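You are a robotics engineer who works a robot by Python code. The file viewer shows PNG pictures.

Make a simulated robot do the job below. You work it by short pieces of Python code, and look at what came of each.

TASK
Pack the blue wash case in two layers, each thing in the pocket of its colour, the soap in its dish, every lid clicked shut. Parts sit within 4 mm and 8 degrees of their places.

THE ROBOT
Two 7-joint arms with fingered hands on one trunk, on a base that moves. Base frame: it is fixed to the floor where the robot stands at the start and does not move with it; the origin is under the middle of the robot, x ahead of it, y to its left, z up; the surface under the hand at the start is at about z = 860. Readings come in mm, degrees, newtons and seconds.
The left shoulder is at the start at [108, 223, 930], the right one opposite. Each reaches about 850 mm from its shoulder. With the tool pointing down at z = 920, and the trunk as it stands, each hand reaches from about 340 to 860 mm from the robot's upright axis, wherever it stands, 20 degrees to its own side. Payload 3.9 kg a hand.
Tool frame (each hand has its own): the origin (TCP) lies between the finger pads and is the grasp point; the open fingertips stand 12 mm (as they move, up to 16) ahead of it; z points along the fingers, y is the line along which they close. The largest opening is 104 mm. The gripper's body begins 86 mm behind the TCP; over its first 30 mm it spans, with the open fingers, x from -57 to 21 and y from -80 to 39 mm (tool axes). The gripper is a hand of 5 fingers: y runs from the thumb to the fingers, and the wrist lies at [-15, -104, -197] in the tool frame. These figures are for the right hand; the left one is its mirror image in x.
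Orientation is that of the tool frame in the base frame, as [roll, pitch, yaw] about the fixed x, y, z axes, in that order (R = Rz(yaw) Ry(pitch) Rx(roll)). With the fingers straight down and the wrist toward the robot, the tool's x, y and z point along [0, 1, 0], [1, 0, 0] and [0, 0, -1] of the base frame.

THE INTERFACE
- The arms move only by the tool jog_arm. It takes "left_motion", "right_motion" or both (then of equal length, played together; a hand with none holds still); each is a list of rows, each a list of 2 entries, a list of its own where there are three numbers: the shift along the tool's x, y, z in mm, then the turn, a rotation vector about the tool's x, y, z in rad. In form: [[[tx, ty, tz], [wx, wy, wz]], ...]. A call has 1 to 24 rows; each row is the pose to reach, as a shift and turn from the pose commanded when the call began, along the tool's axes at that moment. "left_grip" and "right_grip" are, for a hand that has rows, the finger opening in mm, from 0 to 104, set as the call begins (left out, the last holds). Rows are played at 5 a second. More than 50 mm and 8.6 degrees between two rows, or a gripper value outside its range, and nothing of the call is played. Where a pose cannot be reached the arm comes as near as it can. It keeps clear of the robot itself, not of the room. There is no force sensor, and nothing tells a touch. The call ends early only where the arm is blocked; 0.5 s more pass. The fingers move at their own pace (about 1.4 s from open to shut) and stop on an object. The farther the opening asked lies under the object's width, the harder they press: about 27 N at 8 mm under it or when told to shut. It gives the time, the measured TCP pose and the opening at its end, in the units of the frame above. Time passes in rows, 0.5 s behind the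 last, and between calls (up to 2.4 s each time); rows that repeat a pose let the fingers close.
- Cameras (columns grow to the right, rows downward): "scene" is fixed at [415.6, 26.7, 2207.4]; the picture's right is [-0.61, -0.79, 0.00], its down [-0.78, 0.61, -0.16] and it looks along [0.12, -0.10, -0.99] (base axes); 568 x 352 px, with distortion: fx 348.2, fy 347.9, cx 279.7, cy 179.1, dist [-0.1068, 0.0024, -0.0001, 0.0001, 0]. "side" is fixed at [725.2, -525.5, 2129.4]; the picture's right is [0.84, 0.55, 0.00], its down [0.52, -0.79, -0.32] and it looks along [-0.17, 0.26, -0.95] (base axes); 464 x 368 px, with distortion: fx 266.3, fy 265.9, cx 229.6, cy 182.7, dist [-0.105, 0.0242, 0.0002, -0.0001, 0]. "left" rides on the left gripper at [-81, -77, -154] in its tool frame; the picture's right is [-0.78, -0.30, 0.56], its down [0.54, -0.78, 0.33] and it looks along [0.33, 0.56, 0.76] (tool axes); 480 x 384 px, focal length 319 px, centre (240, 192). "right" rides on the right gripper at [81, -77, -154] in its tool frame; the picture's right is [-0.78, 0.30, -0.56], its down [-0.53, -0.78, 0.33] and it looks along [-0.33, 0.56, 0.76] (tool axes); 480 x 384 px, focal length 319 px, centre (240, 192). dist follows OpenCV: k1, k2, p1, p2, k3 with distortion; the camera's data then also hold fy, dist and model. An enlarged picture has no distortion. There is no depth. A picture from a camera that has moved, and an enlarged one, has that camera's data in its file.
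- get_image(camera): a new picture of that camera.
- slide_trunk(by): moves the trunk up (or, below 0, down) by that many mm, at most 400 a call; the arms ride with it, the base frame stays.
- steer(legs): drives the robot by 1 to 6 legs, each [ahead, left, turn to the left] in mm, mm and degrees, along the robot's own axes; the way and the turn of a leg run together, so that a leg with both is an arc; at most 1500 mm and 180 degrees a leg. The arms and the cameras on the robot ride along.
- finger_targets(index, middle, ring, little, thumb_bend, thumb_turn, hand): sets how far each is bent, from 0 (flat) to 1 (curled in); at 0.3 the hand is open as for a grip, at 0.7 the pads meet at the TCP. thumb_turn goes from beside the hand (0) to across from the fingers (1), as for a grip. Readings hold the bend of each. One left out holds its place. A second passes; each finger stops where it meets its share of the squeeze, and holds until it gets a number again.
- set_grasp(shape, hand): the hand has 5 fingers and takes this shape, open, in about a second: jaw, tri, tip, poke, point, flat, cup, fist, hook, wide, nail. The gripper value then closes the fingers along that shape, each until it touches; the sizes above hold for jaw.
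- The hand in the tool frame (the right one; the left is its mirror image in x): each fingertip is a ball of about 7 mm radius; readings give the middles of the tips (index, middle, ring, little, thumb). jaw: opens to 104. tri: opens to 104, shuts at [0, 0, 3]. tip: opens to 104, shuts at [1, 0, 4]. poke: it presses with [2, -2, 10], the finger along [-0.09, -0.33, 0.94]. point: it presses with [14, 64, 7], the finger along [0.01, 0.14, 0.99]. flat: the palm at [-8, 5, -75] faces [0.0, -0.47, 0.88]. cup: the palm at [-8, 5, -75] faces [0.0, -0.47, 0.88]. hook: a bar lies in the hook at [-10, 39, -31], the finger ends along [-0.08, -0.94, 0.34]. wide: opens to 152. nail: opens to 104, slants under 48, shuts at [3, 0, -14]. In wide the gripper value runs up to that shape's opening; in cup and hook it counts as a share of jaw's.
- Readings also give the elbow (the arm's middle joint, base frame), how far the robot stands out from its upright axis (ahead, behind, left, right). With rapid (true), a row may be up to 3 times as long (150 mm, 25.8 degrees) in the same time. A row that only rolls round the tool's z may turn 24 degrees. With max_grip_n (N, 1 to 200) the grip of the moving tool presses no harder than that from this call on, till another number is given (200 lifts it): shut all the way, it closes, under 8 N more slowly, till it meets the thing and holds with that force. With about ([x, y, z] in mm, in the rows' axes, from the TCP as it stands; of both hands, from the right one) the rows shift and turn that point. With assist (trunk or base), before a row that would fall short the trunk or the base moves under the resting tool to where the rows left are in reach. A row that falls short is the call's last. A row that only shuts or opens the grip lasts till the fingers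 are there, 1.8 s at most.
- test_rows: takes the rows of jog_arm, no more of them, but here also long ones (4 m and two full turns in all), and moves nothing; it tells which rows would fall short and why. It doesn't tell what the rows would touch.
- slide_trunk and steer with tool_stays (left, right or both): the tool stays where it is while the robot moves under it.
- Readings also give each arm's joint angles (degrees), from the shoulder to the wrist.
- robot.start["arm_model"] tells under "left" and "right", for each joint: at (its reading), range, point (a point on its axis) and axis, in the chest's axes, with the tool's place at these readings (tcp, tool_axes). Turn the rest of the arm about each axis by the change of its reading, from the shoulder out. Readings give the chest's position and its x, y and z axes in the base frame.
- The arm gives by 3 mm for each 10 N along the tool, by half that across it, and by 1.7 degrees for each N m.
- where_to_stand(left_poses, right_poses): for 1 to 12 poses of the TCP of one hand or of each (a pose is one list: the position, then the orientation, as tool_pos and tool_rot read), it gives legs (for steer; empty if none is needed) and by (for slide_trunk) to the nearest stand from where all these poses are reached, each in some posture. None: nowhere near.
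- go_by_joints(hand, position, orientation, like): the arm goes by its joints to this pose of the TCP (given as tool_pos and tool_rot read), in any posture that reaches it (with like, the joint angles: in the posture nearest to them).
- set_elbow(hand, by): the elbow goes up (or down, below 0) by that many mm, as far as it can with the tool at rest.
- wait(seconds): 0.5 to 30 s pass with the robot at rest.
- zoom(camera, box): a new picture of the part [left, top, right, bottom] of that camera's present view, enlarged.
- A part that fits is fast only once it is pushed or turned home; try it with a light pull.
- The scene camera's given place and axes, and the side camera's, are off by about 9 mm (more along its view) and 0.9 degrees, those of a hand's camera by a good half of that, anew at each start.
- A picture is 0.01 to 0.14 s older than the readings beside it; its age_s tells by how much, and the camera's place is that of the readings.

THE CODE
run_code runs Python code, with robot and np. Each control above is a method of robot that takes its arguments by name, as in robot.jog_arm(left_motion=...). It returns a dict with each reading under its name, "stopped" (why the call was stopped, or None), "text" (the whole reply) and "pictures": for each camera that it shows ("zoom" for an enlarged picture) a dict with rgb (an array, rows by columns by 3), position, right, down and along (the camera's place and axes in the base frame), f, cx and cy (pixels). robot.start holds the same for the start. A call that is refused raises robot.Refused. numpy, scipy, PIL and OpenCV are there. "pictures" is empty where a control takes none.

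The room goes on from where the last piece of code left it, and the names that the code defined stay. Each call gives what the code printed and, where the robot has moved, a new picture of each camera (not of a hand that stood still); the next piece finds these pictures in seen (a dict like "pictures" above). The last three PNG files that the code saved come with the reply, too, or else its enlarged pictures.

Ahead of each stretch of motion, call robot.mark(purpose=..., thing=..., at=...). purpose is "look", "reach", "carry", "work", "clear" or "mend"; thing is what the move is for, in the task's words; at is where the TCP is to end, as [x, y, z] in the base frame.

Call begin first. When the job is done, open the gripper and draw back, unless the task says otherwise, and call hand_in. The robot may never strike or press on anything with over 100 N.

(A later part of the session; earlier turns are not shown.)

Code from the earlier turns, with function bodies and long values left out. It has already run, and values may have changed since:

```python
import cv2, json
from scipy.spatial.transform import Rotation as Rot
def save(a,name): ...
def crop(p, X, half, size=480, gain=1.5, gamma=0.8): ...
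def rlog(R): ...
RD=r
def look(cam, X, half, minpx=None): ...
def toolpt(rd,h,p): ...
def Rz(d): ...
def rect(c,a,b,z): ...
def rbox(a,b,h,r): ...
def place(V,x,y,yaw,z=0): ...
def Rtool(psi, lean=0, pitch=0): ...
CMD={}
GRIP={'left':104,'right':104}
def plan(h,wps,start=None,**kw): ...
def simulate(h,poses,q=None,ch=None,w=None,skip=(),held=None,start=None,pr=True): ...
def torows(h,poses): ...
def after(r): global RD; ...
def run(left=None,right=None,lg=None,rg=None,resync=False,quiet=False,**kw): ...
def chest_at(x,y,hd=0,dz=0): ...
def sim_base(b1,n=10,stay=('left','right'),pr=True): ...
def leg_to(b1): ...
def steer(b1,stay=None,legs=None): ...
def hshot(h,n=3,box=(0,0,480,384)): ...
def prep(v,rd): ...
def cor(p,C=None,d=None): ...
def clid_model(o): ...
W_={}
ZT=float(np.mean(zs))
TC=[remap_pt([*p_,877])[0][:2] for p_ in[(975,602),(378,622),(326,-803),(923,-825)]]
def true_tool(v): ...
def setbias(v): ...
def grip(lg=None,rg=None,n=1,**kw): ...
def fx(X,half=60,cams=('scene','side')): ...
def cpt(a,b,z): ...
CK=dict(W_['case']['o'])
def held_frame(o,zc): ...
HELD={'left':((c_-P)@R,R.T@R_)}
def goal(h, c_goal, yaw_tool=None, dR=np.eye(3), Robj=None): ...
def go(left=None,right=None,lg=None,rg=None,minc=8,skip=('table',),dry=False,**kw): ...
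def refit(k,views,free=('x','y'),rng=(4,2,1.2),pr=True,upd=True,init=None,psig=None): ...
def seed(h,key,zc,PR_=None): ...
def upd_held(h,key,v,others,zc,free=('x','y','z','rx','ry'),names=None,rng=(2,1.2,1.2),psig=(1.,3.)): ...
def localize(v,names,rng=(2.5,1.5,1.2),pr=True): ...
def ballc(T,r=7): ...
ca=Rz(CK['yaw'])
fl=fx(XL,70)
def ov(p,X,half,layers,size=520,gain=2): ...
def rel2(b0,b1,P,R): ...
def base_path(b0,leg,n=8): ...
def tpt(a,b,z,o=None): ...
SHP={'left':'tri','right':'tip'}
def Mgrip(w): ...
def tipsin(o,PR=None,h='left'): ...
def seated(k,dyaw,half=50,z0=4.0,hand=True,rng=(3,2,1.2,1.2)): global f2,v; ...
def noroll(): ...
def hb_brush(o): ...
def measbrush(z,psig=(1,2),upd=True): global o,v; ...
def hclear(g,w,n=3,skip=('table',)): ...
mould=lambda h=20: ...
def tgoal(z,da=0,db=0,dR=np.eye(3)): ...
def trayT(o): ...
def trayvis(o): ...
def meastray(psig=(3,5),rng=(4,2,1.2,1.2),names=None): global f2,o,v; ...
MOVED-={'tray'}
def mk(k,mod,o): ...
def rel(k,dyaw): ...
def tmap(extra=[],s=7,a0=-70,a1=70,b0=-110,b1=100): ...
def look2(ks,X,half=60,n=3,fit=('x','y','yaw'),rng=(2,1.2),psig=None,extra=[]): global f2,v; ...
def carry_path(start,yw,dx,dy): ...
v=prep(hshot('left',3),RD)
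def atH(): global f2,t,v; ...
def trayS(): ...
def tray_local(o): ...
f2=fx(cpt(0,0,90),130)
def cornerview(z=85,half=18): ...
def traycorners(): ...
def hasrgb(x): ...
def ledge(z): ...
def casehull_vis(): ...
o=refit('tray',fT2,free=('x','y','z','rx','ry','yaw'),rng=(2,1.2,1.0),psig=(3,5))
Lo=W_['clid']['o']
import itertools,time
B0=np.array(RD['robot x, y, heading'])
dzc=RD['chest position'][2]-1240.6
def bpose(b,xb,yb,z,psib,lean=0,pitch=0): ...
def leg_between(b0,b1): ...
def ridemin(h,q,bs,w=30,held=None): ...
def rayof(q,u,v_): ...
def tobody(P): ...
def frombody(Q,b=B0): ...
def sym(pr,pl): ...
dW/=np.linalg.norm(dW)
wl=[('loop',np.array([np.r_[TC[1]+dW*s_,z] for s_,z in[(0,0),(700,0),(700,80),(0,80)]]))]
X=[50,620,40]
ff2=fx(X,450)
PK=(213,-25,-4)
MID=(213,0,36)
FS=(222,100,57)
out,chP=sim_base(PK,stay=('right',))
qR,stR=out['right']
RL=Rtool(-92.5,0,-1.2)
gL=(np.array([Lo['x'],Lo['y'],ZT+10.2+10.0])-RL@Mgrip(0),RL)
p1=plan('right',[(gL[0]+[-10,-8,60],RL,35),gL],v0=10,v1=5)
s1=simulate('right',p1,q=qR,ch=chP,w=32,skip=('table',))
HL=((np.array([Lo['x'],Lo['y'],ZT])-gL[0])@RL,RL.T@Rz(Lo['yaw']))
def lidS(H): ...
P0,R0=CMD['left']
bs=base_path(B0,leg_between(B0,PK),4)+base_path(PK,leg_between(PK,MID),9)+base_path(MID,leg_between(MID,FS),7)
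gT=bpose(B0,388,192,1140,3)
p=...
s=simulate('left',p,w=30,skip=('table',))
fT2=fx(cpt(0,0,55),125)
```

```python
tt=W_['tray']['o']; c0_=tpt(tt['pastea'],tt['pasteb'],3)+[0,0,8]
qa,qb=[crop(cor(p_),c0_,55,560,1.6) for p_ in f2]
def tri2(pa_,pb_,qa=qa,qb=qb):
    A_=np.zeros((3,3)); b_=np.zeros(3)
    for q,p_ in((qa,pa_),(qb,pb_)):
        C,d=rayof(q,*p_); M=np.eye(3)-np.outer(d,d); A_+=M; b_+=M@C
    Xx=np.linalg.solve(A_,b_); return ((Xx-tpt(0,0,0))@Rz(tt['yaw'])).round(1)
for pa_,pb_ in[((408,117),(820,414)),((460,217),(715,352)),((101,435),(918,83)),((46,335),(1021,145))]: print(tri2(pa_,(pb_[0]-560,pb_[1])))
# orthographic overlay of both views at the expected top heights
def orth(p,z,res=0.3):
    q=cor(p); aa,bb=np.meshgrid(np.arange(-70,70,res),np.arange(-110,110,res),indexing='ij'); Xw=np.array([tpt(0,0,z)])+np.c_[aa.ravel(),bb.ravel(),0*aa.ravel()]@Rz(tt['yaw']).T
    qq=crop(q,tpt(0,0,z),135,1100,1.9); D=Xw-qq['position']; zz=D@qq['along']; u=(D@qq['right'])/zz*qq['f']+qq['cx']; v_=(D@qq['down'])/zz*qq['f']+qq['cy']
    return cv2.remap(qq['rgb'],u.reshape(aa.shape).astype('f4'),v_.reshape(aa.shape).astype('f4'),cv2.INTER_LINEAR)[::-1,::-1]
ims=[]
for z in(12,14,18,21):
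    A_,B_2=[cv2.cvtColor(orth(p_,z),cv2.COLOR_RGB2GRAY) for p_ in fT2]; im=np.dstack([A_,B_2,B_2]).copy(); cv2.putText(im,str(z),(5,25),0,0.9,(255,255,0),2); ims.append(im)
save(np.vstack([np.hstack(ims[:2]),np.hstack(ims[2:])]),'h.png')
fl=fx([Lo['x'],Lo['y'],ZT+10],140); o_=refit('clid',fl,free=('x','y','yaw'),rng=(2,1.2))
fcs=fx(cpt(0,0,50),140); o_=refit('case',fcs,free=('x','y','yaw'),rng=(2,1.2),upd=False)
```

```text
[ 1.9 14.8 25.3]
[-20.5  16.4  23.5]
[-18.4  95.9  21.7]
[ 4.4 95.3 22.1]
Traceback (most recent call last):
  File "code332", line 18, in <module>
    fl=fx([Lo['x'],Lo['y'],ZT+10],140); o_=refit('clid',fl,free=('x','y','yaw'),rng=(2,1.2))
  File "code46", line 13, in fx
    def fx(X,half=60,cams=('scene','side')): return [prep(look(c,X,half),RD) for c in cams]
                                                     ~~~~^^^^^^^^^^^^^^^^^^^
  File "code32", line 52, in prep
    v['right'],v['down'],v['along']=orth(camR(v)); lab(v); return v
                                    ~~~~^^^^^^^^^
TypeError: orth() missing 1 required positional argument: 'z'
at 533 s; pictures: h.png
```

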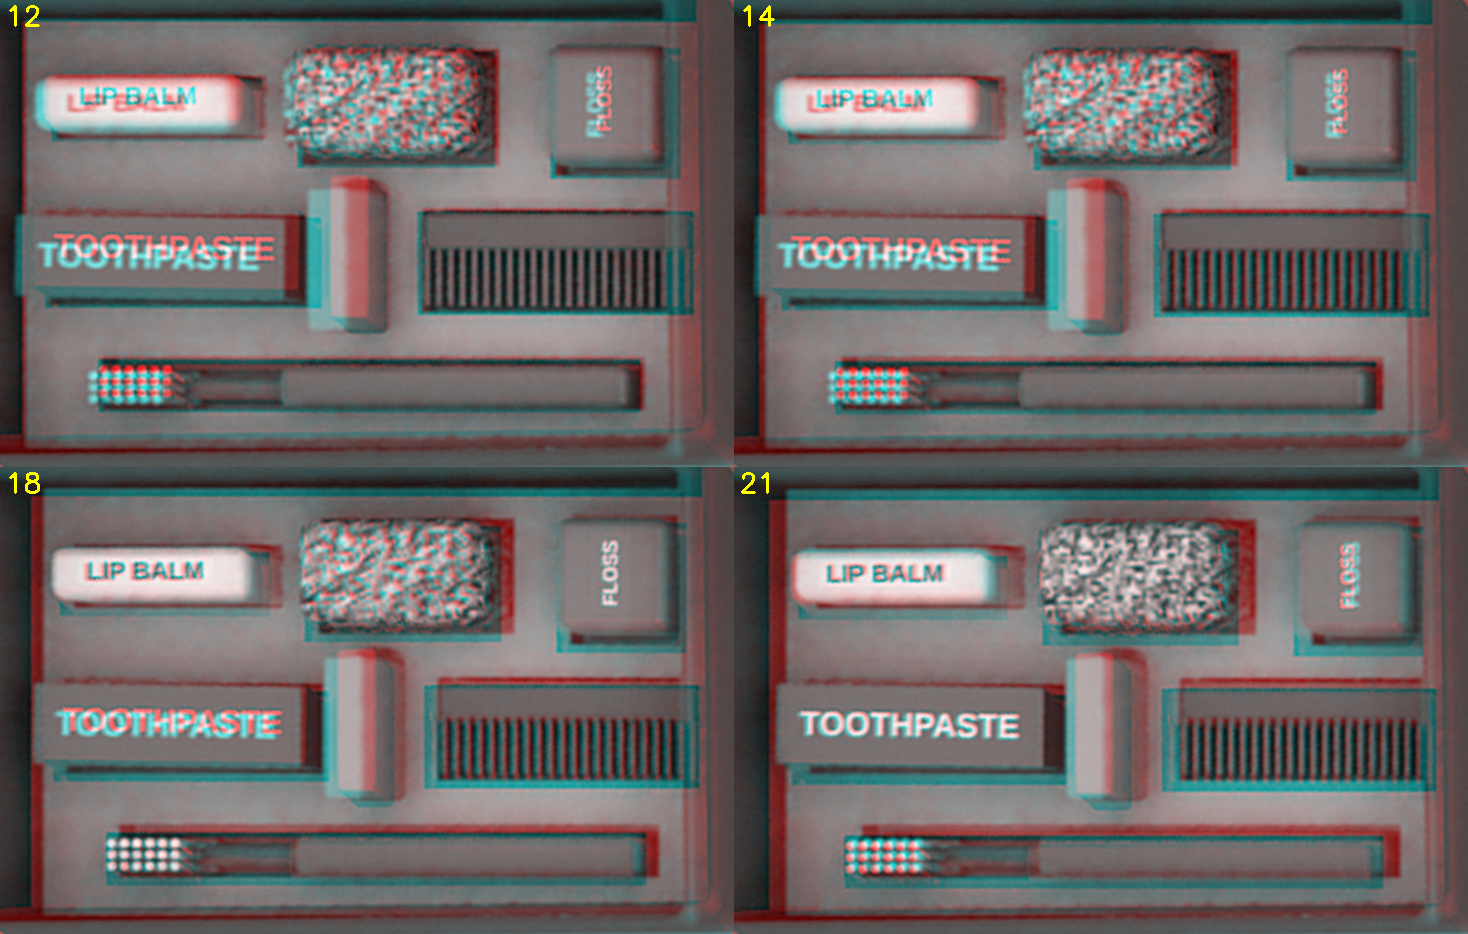

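```python
import linecache
orthoview=orth
def orth(R):
    u,_,v=np.linalg.svd(R); return u@v
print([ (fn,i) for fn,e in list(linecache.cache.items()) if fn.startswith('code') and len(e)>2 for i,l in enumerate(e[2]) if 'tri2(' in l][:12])
fl=fx([Lo['x'],Lo['y'],ZT+10],140); o_=refit('clid',fl,free=('x','y','yaw'),rng=(2,1.2)); Lo=W_['clid']['o']
fcs=fx(cpt(0,0,50),140)
def rim_model(c):
    T=lambda V:place(V,c['x'],c['y'],c['yaw'],ZT)
    return [('hull',T(rbox(c['AO'],c['BO'],c['hr'],2.))),('loop',T(rect((0,0),c['A'],c['B'],c['hr']-1.0)))]
W_['rim']=dict(o=dict(x=CK['x'],y=CK['y'],yaw=CK['yaw'],AO=141.5,BO=221.6,hr=79.6,A=132.5,B=213),mod=rim_model,vis=None,wl=W_['case']['wl'])
o_=refit('rim',fcs,free=('x','y','yaw','AO','BO','hr'),rng=(2,1.2)); print(CK['x'],CK['y'],CK['yaw'])
save(np.vstack([np.hstack([ov(p_,[Lo['x'],Lo['y'],ZT+10],135,[(clid_model(Lo),(255,0,0))],700,1.8) for p_ in fl]),np.hstack([ov(p_,cpt(0,0,50),135,[(rim_model(o_),(255,0,0))],700,1.8) for p_ in fcs])]),'h.png')
```

```text
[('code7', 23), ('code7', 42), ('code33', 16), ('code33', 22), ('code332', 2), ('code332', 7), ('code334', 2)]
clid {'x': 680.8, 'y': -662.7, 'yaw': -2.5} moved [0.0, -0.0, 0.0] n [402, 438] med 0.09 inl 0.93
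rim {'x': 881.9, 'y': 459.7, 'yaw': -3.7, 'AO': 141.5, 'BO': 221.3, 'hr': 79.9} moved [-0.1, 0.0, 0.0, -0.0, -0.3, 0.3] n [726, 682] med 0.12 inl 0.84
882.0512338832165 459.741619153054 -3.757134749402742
at 533 s; pictures: h.png
```

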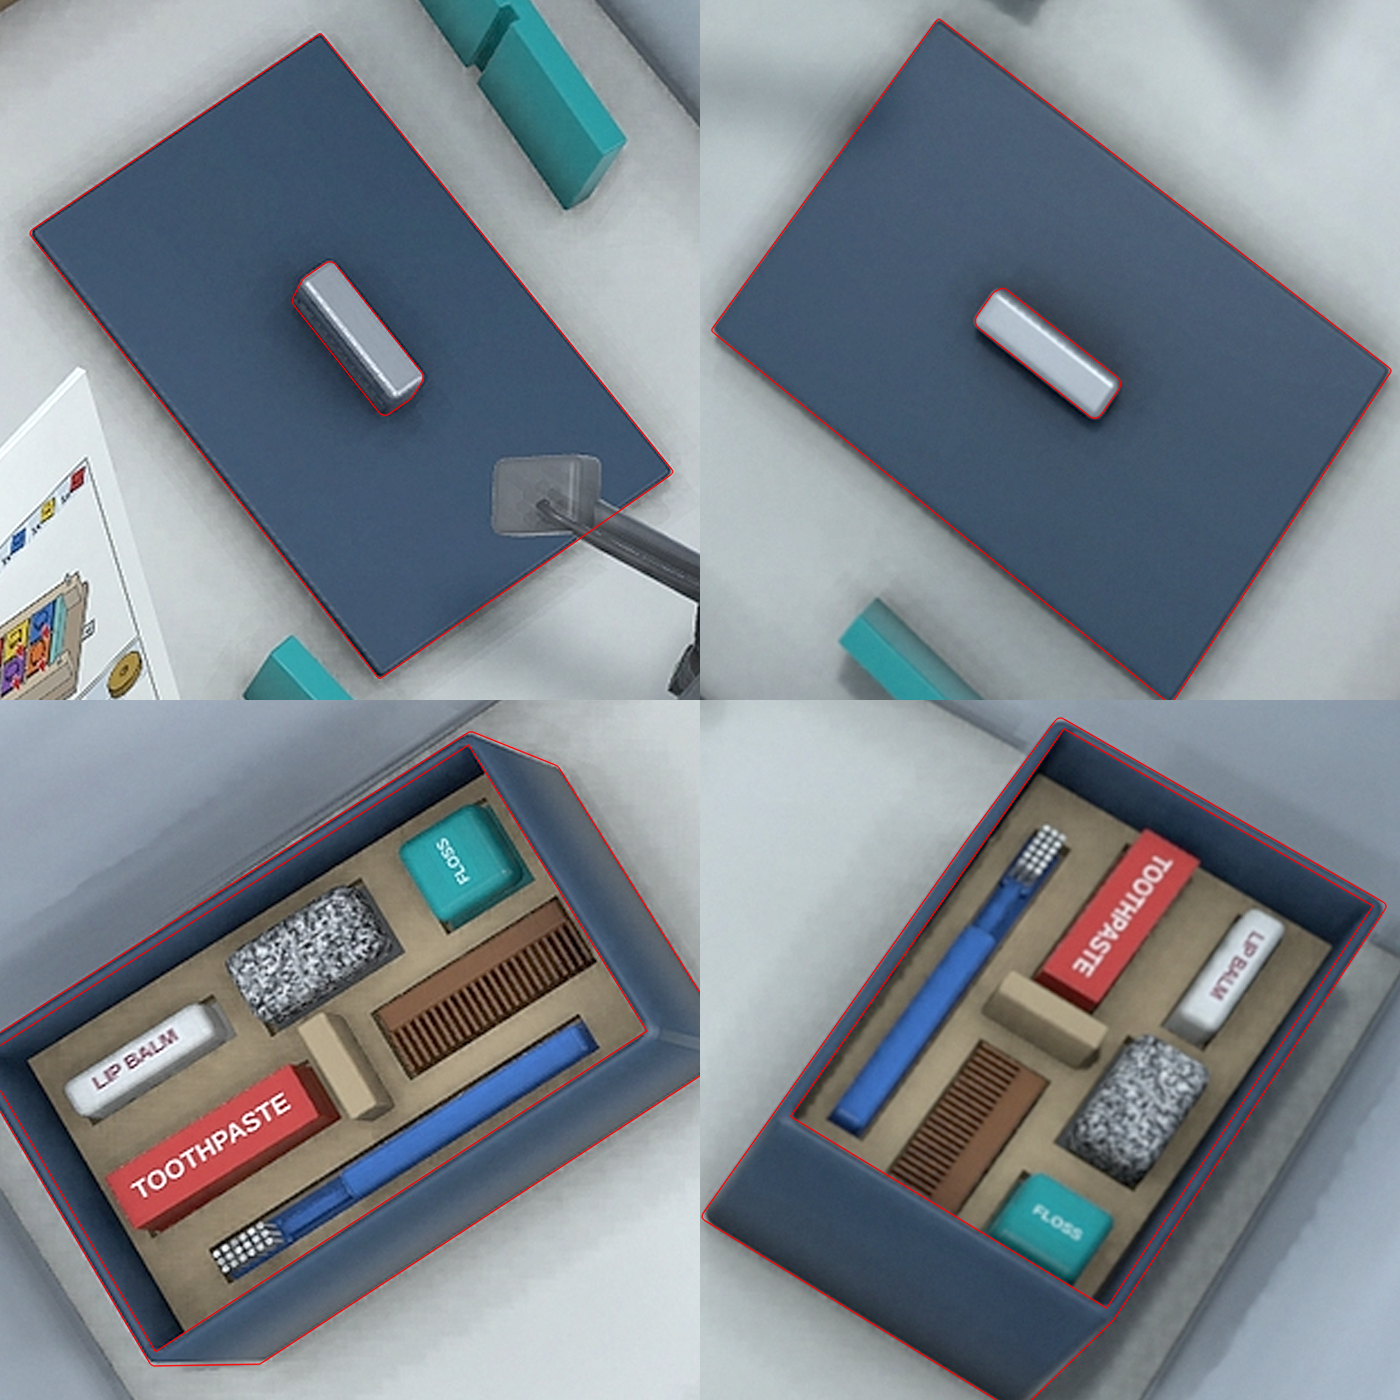

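```python
RL=Rtool(Lo['yaw']-90,0,-1.0); gL=(np.array([Lo['x'],Lo['y'],ZT+10.2+10.2])-RL@Mgrip(0),RL)
out,chP=sim_base(PK,stay=('right',))
robot.mark(purpose='reach',thing='case lid',at=gL[0].round(1).tolist())
r=robot.set_grasp(shape='tri',hand='right'); after(r); SHP['right']='tri'; GRIP['right']=104
r=steer(PK,stay='right')
print(RD['right_joint angles'],RD['left_joint angles'],RD['right_fingertips'])
p=plan('right',[(gL[0]+[-10,-8,70],RL,35),(gL[0]+[0,0,15],RL)],v0=10,v1=5)
s=simulate('right',p,w=32,skip=('table',))
```

```text
left q [104.  58. -84. 133.  71. -90.  77.] err 0.0 jm 10 (np.float64(73.75360029397962), 'hand-board') [ 617.  143. 1142.]
right q [  80.  100.  -91.  114. -131.   77.  -90.] err 0.0 jm 30 (np.float64(97.36684119828514), 'hand-teal1') [ 498. -636.  999.]
base [205.4, -28.4, -4.0] stopped None chest [182.0, -26.4, 1243.2] out [447.0, 329.0, 555.0, 662.0] L [614.0, 140.6, 1139.8] R [496.9, -634.3, 1000.4]
[77.5, 99.3, -87.9, 114.0, -131.0, 76.6, -89.8] [103.8, 58.3, -84.0, 133.1, 71.0, -90.1, 77.2] [[9.1, 57.0, 2.8], [-9.0, 59.9, 4.7], [-25.7, -7.3, -55.0], [-36.5, -7.9, -62.4], [0.1, -58.6, 1.8]]
right rows 9 ikerr 0.1 jm 31 q [  73.   55.  -89.   57. -130.   77.  -80.] elb [ 382. -522. 1182.] | hand-board 33@8, arm-board 35@8, hand-teal2 61@8, hand-teal1 86@3, hand-struts 120@8
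at 537 s; pictures: scene, right, left, side
```

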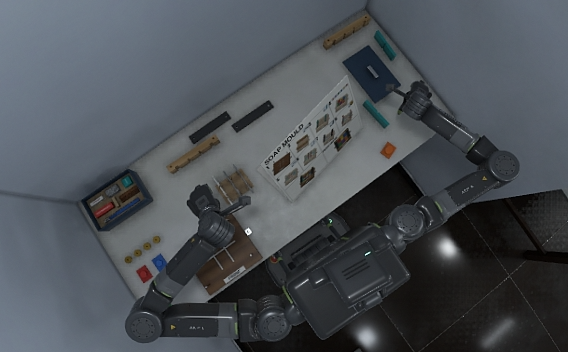

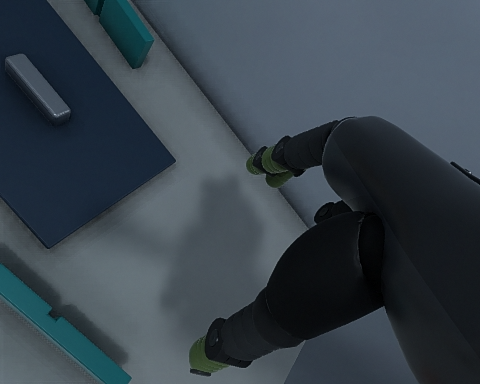

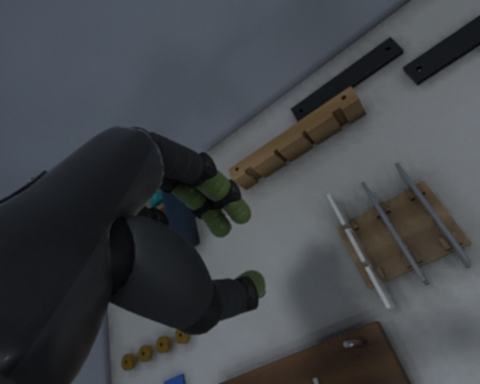

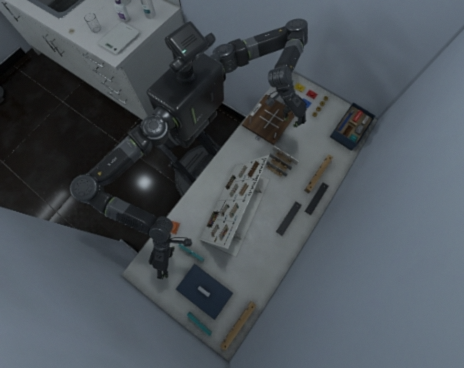

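```python
vR_=prep(hshot('right',3),RD); localize(vR_,['clid','tO'])
r=go(right=p,rg=32,max_grip_n=16)
def atL(n=3):
    global v,f2
    v=prep(hshot('right',n),RD); X=[Lo['x'],Lo['y'],ZT+20]; f2=fx(X,60); P_,R_=localize(v,['clid']); print('tips',tipsin(Lo,(P_,R_),'right'))
    T=P_+np.array(RD['right_fingertips'])[[0,1,4]]@R_.T
    save(np.hstack([ov(p_,X,50,[(clid_model(Lo)+ballc(T),(255,0,0))],520,1.7) for p_ in f2]+[ov(v,X,130,[(clid_model(Lo)+ballc(T),(255,0,0))],520,1.9)]),'h.png')
atL()
```

```text
right loc ['clid'] n 270 med 0.01 true [ 496.8 -634.8 1000.5] -cmd [-0.1 -0.5  0.1] [0.  0.  0.1] -read [-0.1 -0.5  0.1]
right rows 9 ikerr 0.1 jm 31 q [  73.   55.  -89.   57. -130.   77.  -80.] elb [ 382. -522. 1182.] | hand-board 33@8, arm-board 35@8, hand-teal2 37@6, hand-teal1 64@4, hand-wallR 105@5
t 540.0 right [681.0, -662.6, 900.0] err [0.3 1.9 0. ] [0. 0. 0.] w 32.0 q [  73.   56.  -89.   57. -130.   77.  -80.] elb [ 382. -522. 1182.] chest z 1242.9
right loc ['clid'] n 235 med 0.08 true [ 681.  -664.3  900.3] -cmd [0.3 0.2 0.3] [ 0.  -0.   0.1] -read [-0.  -1.7  0.3]
tips [[9.0, -24.8, 35.3], [-8.7, -24.6, 35.8], [0.2, 22.7, 36.5]]
at 540 s; pictures: scene, right, side, h.png
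```

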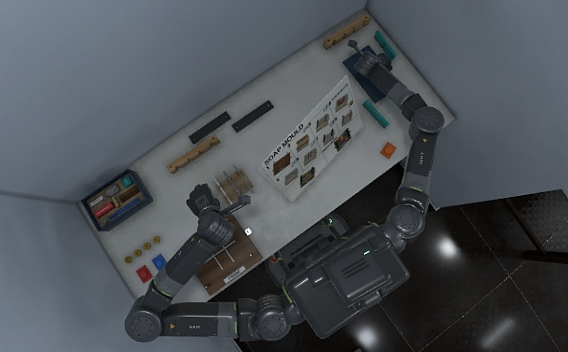

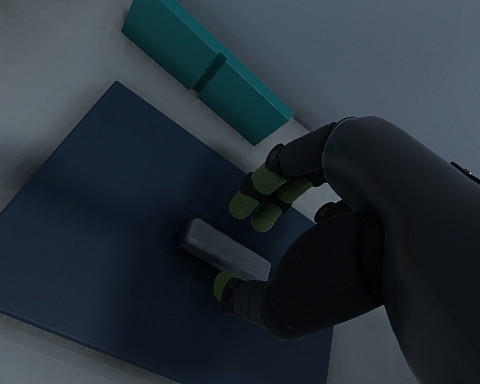

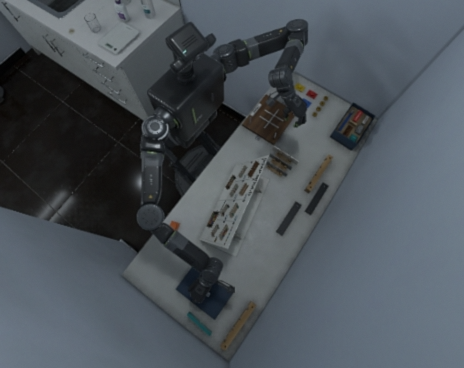

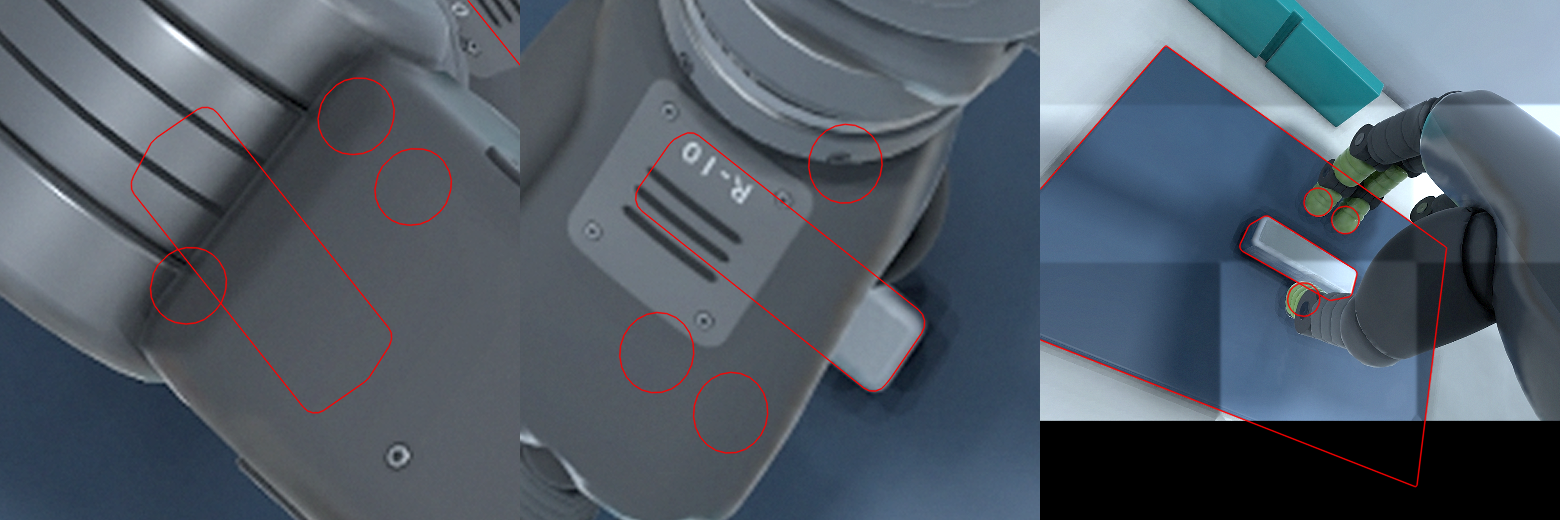

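```python
setbias(v); P0,R0=CMD['right']
r=run(right=plan('right',[(P0+[0,0.5,-15.5],R0)],v0=5,v1=2,acc=3,vmax=7))
print(np.array(RD['right_fingertips'])[[0,1,4]].tolist())
r=grip(rg=0,max_grip_n=16)
print(np.array(RD['right_fingertips'])[[0,1,4]].tolist())
atL()
```

```text
t 541.2 right [680.7, -662.8, 884.7] err [-0.3  1.  -0.1] [-0.   0.  -0.1] w 32.0 q [  71.   54.  -89.   55. -130.   75.  -79.] elb [ 385. -517. 1176.] chest z 1242.9
[[8.7, 23.2, 4.3], [-9.0, 23.0, 3.8], [-0.1, -24.3, 2.3]]
t 542.5 right [680.6, -662.9, 885.2] err [-0.4  0.9  0.4] [-0.   0.  -0.1] w 8.8 q [  71.   54.  -89.   55. -130.   75.  -79.] elb [ 385. -517. 1176.] chest z 1242.9
[[9.5, 10.1, 4.9], [-8.6, 9.7, 3.5], [0.1, -16.5, 3.8]]
right loc ['clid'] n 205 med 0.10 true [ 681.2 -664.4  886.5] -cmd [ 0.2 -0.6  1.7] [-0.1 -0.   0. ] -read [ 0.6 -1.5  1.3]
tips [[10.0, -11.8, 20.7], [-8.1, -11.4, 22.1], [0.6, 14.8, 21.3]]
at 543 s; pictures: scene, right, side, h.png
```

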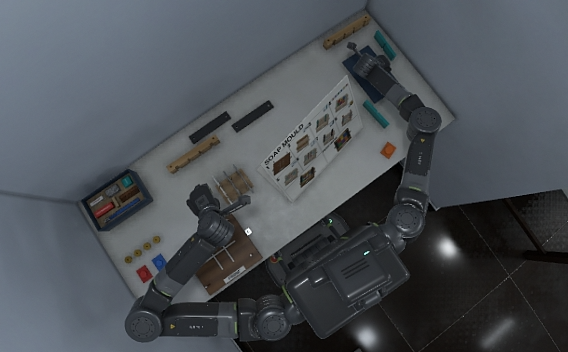

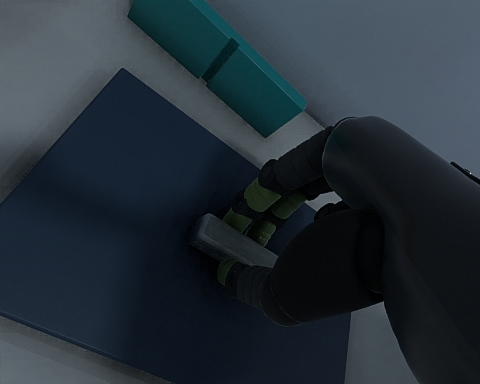

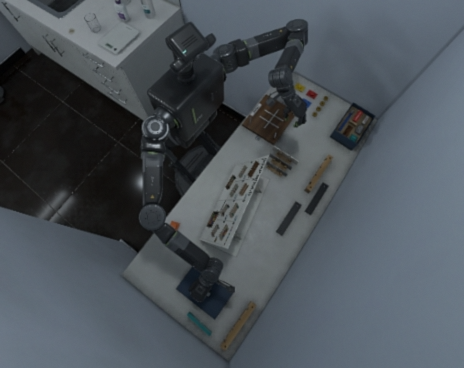

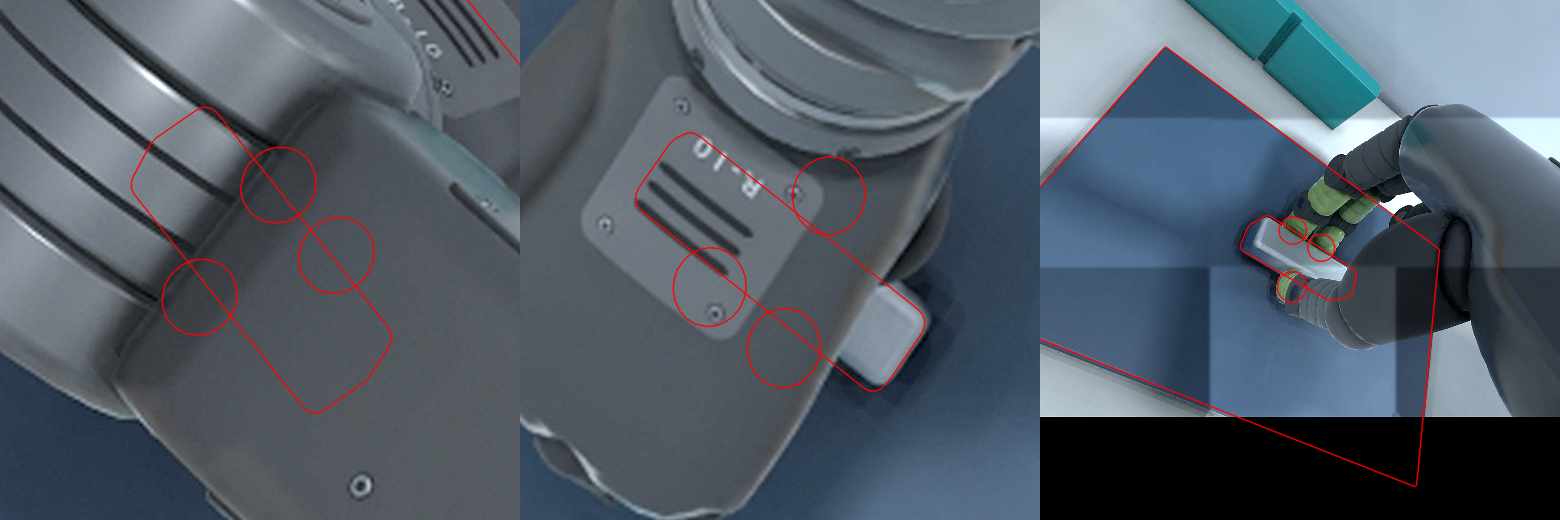

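```python
fl=fx([Lo['x'],Lo['y'],ZT+10],140); Lo=refit('clid',fl,free=('x','y','yaw'),rng=(2.5,1.5,1.2)); atL()
def hl_model(o):
    R=Rot.from_rotvec([o['rx'],o['ry'],0],degrees=True).as_matrix()@Rz(o['yaw']); T=lambda V:(V-[0,0,o['zc']])@R.T+[o['x'],o['y'],o['z']+o['zc']]
    return [('hull',T(rbox(o['a'],o['b'],o['t'],1.)+[0,0,o['h']-o['t']])),('hull',T(rbox(o['ha'],o['hb'],o['hh'],3.)+[0,0,o['h']]))]
W_['hl']=dict(o={**Lo,'rx':0,'ry':0,'zc':20},mod=hl_model,vis=None,wl=W_['clid']['wl'])
P_,R_=true_tool(v); HELD['right']=((np.array([Lo['x'],Lo['y'],ZT])-P_)@R_,R_.T@Rz(Lo['yaw'])); HL0=HELD['right']; MOVED.add('clid')
def measlid(names=None,psig=(3,5),rng=(4,2,1.2,1.2),half=135):
    global v,f2,o
    seed('right','hl',20); v=prep(hshot('right',3),RD); f2=fx(toolpt(RD,'right',[0,0,20]),140); old=HELD['right']
    if names: o=upd_held('right','hl',v,f2,20,free=('x','y','z','rx','ry','yaw'),rng=rng,psig=psig,names=names)
    else:
        o=refit('hl',f2+[v],free=('x','y','z','rx','ry','yaw'),rng=rng,psig=psig); P,R=true_tool(v); c_,R_=held_frame(o,20); HELD['right']=((c_-P)@R,R.T@R_)
    c_,R_=held_frame(o,20); print('held',HELD['right'][0].round(1),'change',(HELD['right'][0]-old[0]).round(1),np.degrees(rlog(HELD['right'][1]@old[1].T)).round(1))
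    save(np.hstack([ov(p_,c_+[0,0,10],half,[(hl_model(o),(255,0,0))],620,1.7) for p_ in f2+[v]]),'h.png')
P0,R0=CMD['right']
robot.mark(purpose='carry',thing='case lid',at=(cpt(0,0,74+24)).round(1).tolist())
r=run(right=[(P0+[0,0,z],R0) for z in(2.5,6,10,14)])
print(np.array(RD['right_fingertips'])[[0,1,4]].tolist()); measlid()
```

```text
clid {'x': 680.8, 'y': -661.1, 'yaw': -2.6} moved [0.1, 1.6, -0.1] n [160, 247] med 0.10 inl 0.97
right loc ['clid'] n 214 med 0.09 true [ 681.3 -664.2  885.4] -cmd [ 0.3 -0.3  0.6] [ 0. -0. -0.] -read [ 0.7 -1.3  0.2]
tips [[10.2, -13.2, 19.6], [-7.9, -12.8, 21.0], [0.7, 13.4, 20.3]]
t 543.8 right [682.3, -663.5, 899.5] err [1.3 0.3 0.7] [-0.  0.  0.] w 6.9 q [  73.   55.  -89.   57. -130.   77.  -80.] elb [ 380. -522. 1184.] chest z 1242.9
[[9.3, 8.7, 4.4], [-8.6, 9.7, 3.5], [-1.0, -15.9, 1.9]]
hl {'x': 680.6, 'y': -660.5, 'z': 872.7, 'rx': -1.6, 'ry': 0.7, 'yaw': -0.0} moved [-1.2, -0.0, -2.4, -1.6, 0.7, 2.5] n [153, 237, 167] med 0.29 inl 0.65
held [-2.2 -2.4 26.3] change [-1.5  1.   2.1] [-1.7 -0.6 -2.5]
at 544 s; pictures: scene, right, side, h.png
```

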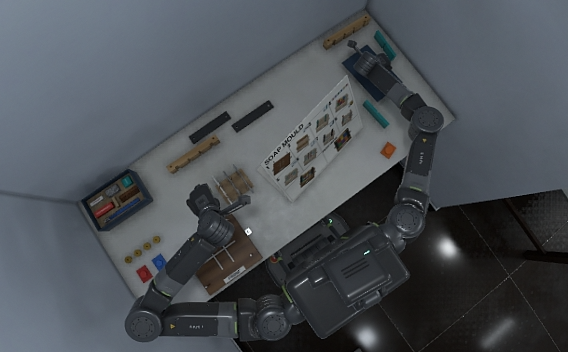

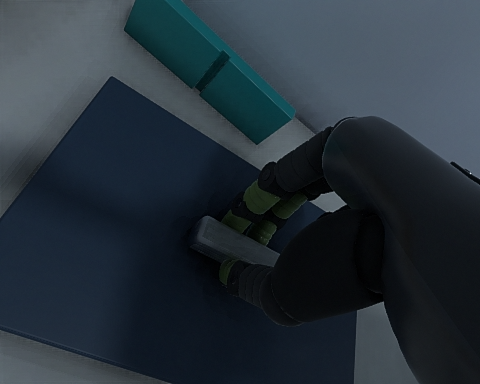

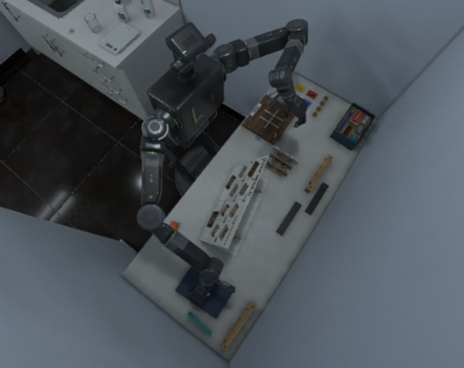

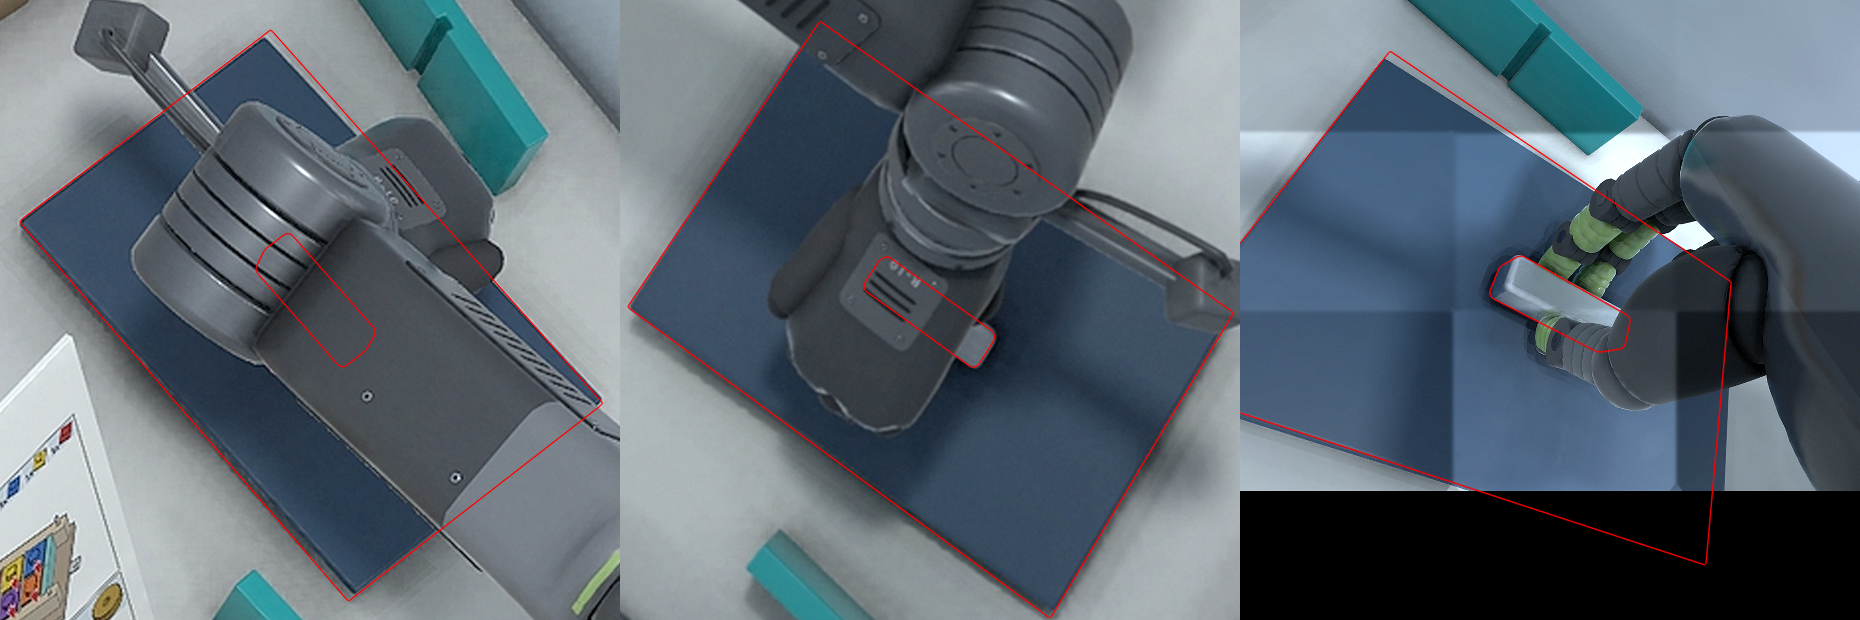

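```python
o=refit('hl',f2+[v],free=('x','y','z','rx','ry','yaw'),rng=(6,4,2,1.2,1.2),init=dict(x=681.8,y=-660,z=874.5,rx=0,ry=0,yaw=1.0),psig=(4,6))
P,R=true_tool(v); c_,R_=held_frame(o,20); HELD['right']=((c_-P)@R,R.T@R_); print(HELD['right'][0].round(1),HL0[0].round(1),np.degrees(rlog(HELD['right'][1]@HL0[1].T)).round(1))
T=P+np.array(RD['right_fingertips'])[[0,1,4]]@R.T; print('tips on lid',((T-c_)@R_).round(1).tolist())
Xh=c_+[0,0,20]; vz=prep(look('right',Xh,45),RD)
save(np.hstack([ov(p_,c_+[0,0,10],135,[(hl_model(o),(255,0,0))],600,1.7) for p_ in f2+[v]]),'h.png'); save(ov(vz,Xh,45,[(hl_model(o)+ballc(T),(255,0,0))],700,2.2),'h2.png')
```

```text
hl {'x': 681.1, 'y': -660.1, 'z': 874.7, 'rx': 0.8, 'ry': 2.3, 'yaw': 0.4} moved [-0.7, -0.1, 0.2, 0.8, 2.3, -0.6] n [164, 244, 209] med 0.20 inl 0.94
[-2.3 -3.6 24.3] [-0.7 -3.4 24.3] [ 0.8 -2.3 -3. ]
tips on lid [[10.1, -12.3, 20.8], [-7.8, -12.4, 20.9], [1.0, 12.9, 22.1]]
at 544 s; pictures: h.png, h2.png
```

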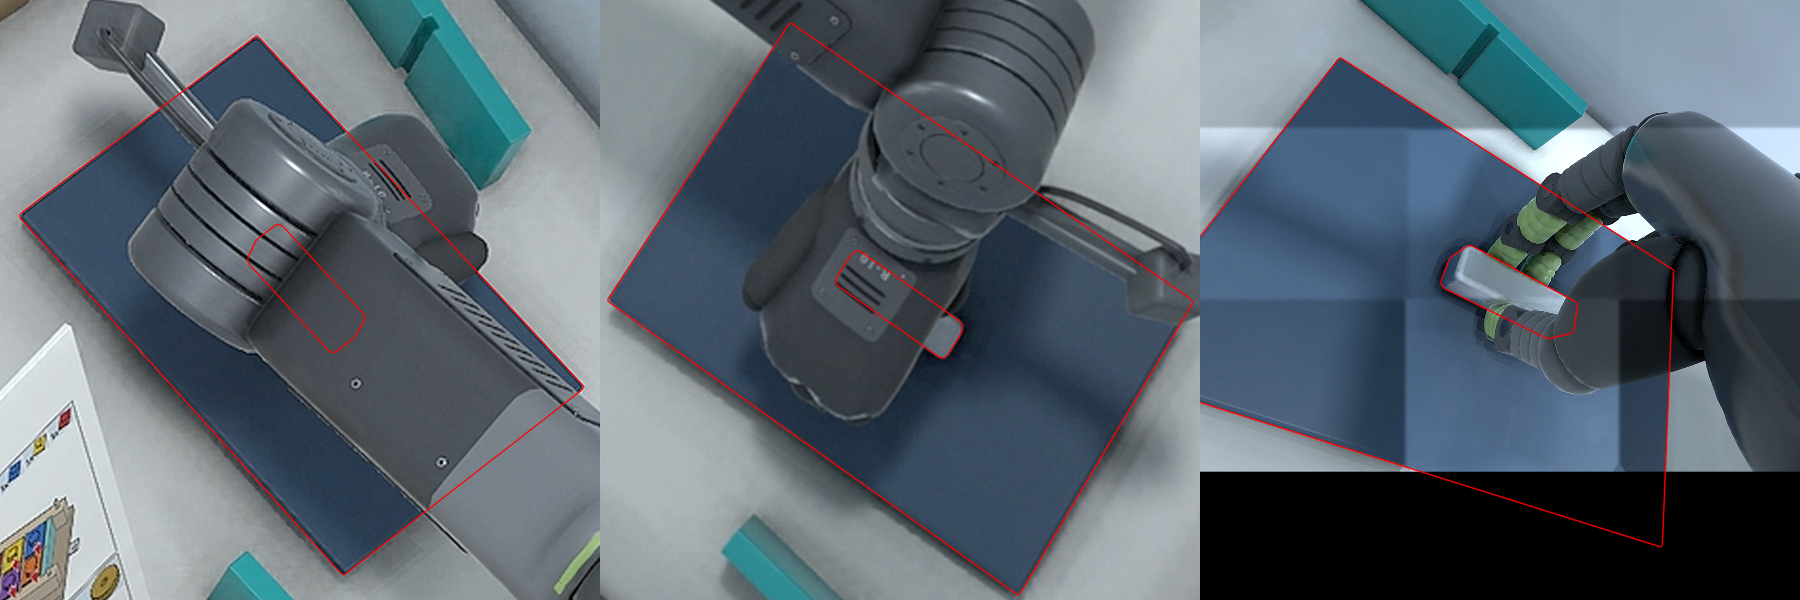

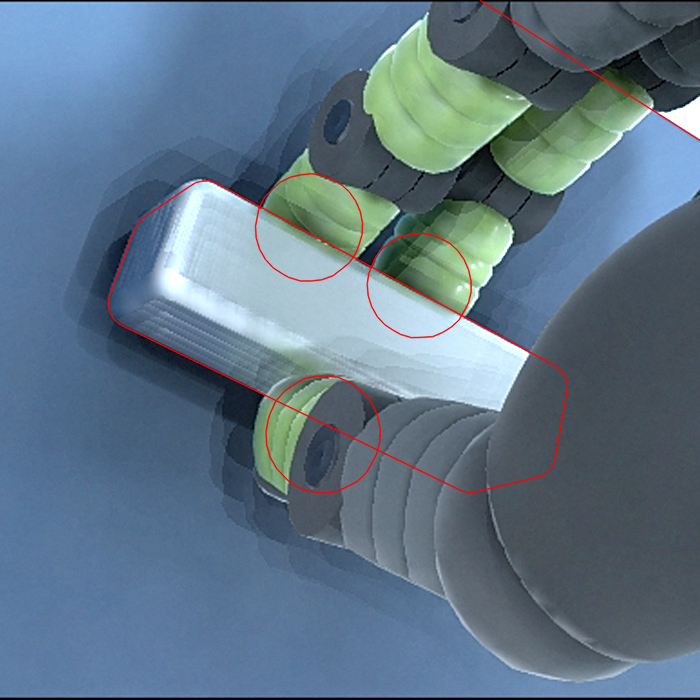

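```python
PKa=np.array(RD['robot x, y, heading']); dzc=RD['chest position'][2]-1240.6; P0,R0=CMD['right']; HLn=HELD['right']
def lidgoal(c,yaw): return goal('right',c,Robj=Rz(yaw))
cC=frombody(np.array([480,-300,1192-24.]),PKa); yawC=-40+90+PKa[2]+3
p2=plan('right',[lidgoal(c_+[0,-8,62],-1)+(40,),lidgoal(np.r_[c_[:2]+[0,5],1160],0.5*yawC)+(70,),lidgoal(cC,yawC)],v0=5,v1=6,acc=7,vmax=36)
s2=simulate('right',p2,w=10,held=lidS(HLn),skip=('table',))
bs=base_path(PKa,leg_between(PKa,MID),12)+base_path(MID,leg_between(MID,FS),7)
print('ride R',ridemin('right',s2['q'],bs,12,lidS(HLn))); print('ride L',ridemin('left',np.array(RD['left_joint angles']),bs))
print(np.round(leg_between(PKa,MID),1),np.round(leg_between(MID,FS),1),leg_to(MID))
tr=robot.test_rows(right_motion=torows('right',p2[::2]+[p2[-1]])); print(tr['text'][:600])
```

```text
right rows 21 ikerr 0.2 jm 8 q [ 102.   55.  -77.  111. -116.  107.  -94.] elb [ 388. -524. 1286.] | hand-teal1 24@0, hand-teal2 32@2, hand-board 33@0, arm-board 34@0, hand-wallR 77@8
ride R [(43, 'hand-board', 0), (79, 'arm-board', 54), (103, 'hand-wallB', 21)]
ride L [(50, 'arm-wallL', 50), (55, 'hand-wallL', 57), (169, 'hand-board', -4)]
[15.4 25.6 40.1] [79.2 62.7 21. ] [15.4, 25.6, 40.1]
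every row is in reach
right fingertips at the last pose, as now bent (base frame): [[678.0, -362.0, 1188.0], [667.0, -376.0, 1188.0], [641.0, -377.0, 1256.0], [632.0, -386.0, 1260.0], [653.0, -352.0, 1188.0]]
at 544 s; pictures: scene, side
```

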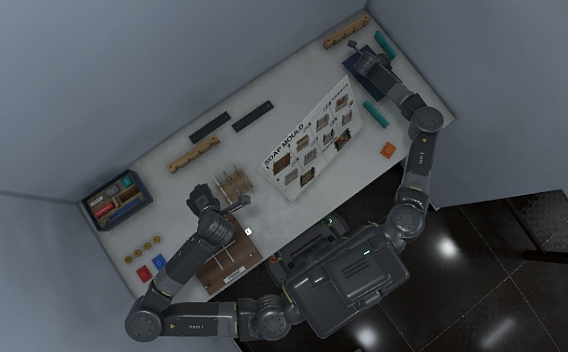

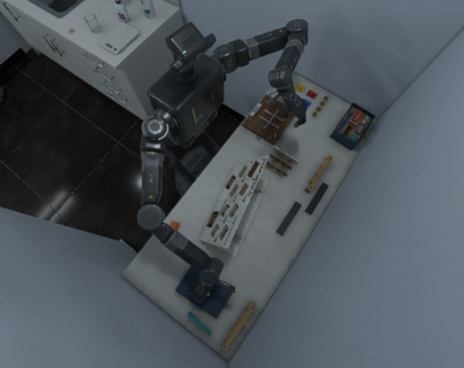

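```python
measlid(rng=(2,1.2,1.2))
assert abs(HELD['right'][0]-HLn[0]).max()<1.0
r=run(right=p2)
print(np.array(RD['right_fingertips'])[[0,1,4]].tolist()); measlid()
dzc=RD['chest position'][2]-1240.6
print('ride R',ridemin('right',np.array(RD['right_joint angles']),bs,12,lidS(HELD['right']))); print('ride L',ridemin('left',np.array(RD['left_joint angles']),bs))
```

```text
hl {'x': 681.1, 'y': -660.1, 'z': 874.7, 'rx': 0.8, 'ry': 2.3, 'yaw': 0.4} moved [0.1, 0.4, -0.4, 0.0, -0.0, 0.0] n [164, 244, 209] med 0.19 inl 0.93
held [-2.3 -3.7 24.3] change [-0. -0. -0.] [ 0. -0.  0.]
t 549.2 right [666.2, -363.0, 1192.2] err [ 0.5 -0.  -0.3] [ 0.2  0.1 -0. ] w 7.1 q [ 100.   55.  -76.  111. -117.  107.  -94.] elb [ 386. -522. 1283.] chest z 1245.4
[[6.6, 10.1, 5.3], [-8.6, 9.7, 3.5], [1.4, -16.9, 2.2]]
hl {'x': 663.5, 'y': -360.5, 'z': 1166.3, 'rx': -0.1, 'ry': -0.7, 'yaw': 44.4} moved [0.3, 1.4, -1.4, -0.3, -0.8, -4.4] n [205, 322, 183] med 0.19 inl 0.77
held [-1.6 -4.3 25.3] change [ 0.7 -0.7  1. ] [-0.9  0.2  4.4]
ride R [(40, 'hand-board', 10), (79, 'arm-board', 54), (95, 'hand-wallB', 21)]
ride L [(50, 'arm-wallL', 50), (55, 'hand-wallL', 57), (169, 'hand-board', -4)]
at 549 s; pictures: scene, right, side, h.png
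```

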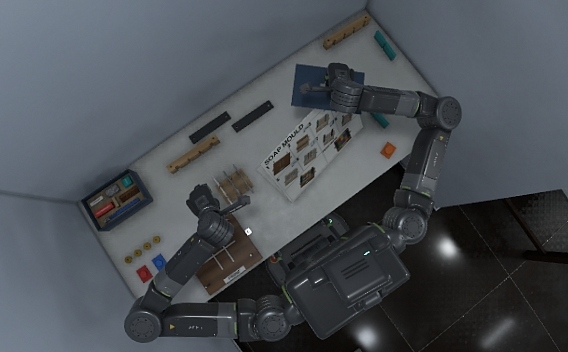

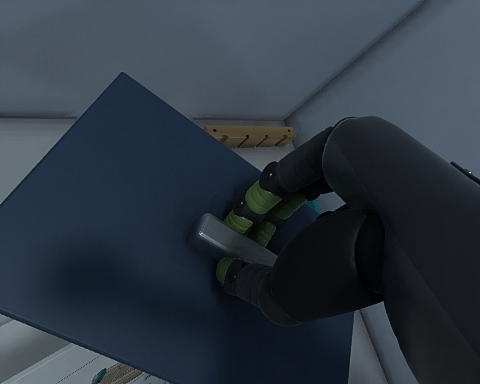

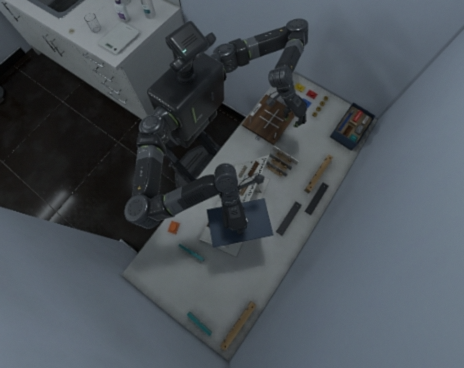

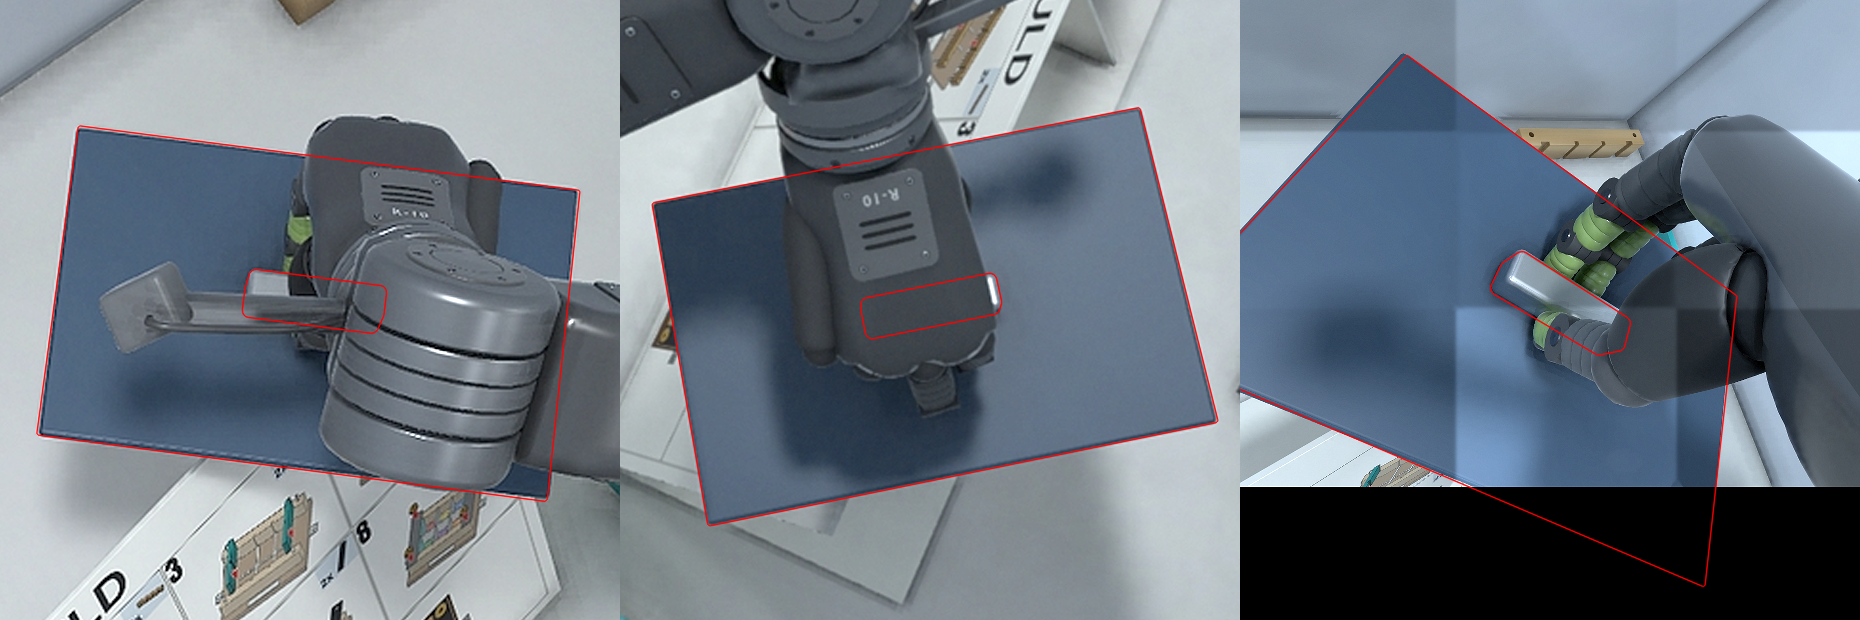

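```python
legs=[[float(x) for x in np.round(leg_between(PKa,MID),1)],[float(x) for x in np.round(leg_between(MID,FS),1)]]
r=steer(FS,legs=legs)
print(r['text'][:300]); print(np.array(RD['right_fingertips'])[[0,1,4]].tolist(),RD['right_joint angles'],RD['right_gripper_width']); measlid(rng=(6,4,2,1.2,1.2))
```

```text
base [228.7, 99.7, 56.9] stopped None chest [213.2, 79.7, 1246.3] out [516.0, 326.0, 556.0, 553.0] L [279.1, 534.4, 1138.8] R [741.7, 334.6, 1192.0]
clock: 553.2
left_tool_pos: [279.1, 534.4, 1138.8]
left_tool_rot: [-179.9, 0.0, 149.9]
left_gripper_width: 29.6
left_shape: tri
left_bend: [0.59, 0.59, 0.95, 0.96, 0.58, 1.0]
left_fingertips: [[-9.7, 21.5, 4.6], [8.0, 20.9, 4.9], [25.2, -7.0, -54.6], [36.4, -8.2, -62.8], [0.6, -23.5, 2.8]]
left_join
[[9.5, 6.8, 4.3], [-8.1, 11.6, 5.1], [-3.1, -15.9, 3.2]] [100.0, 55.1, -75.8, 110.7, -117.3, 107.7, -94.3] 6.4
hl {'x': 738.5, 'y': 333.9, 'z': 1168.2, 'rx': -0.7, 'ry': 3.4, 'yaw': 107.0} moved [0.3, 1.0, 1.6, -0.9, 4.2, 1.8] n [25, 24, 104] med 0.58 inl 0.47
held [-0.1 -5.6 24.1] change [ 1.5 -1.2 -1.2] [ 4.3  0.4 -1.6]
at 553 s; pictures: scene, right, left, side, h.png
```

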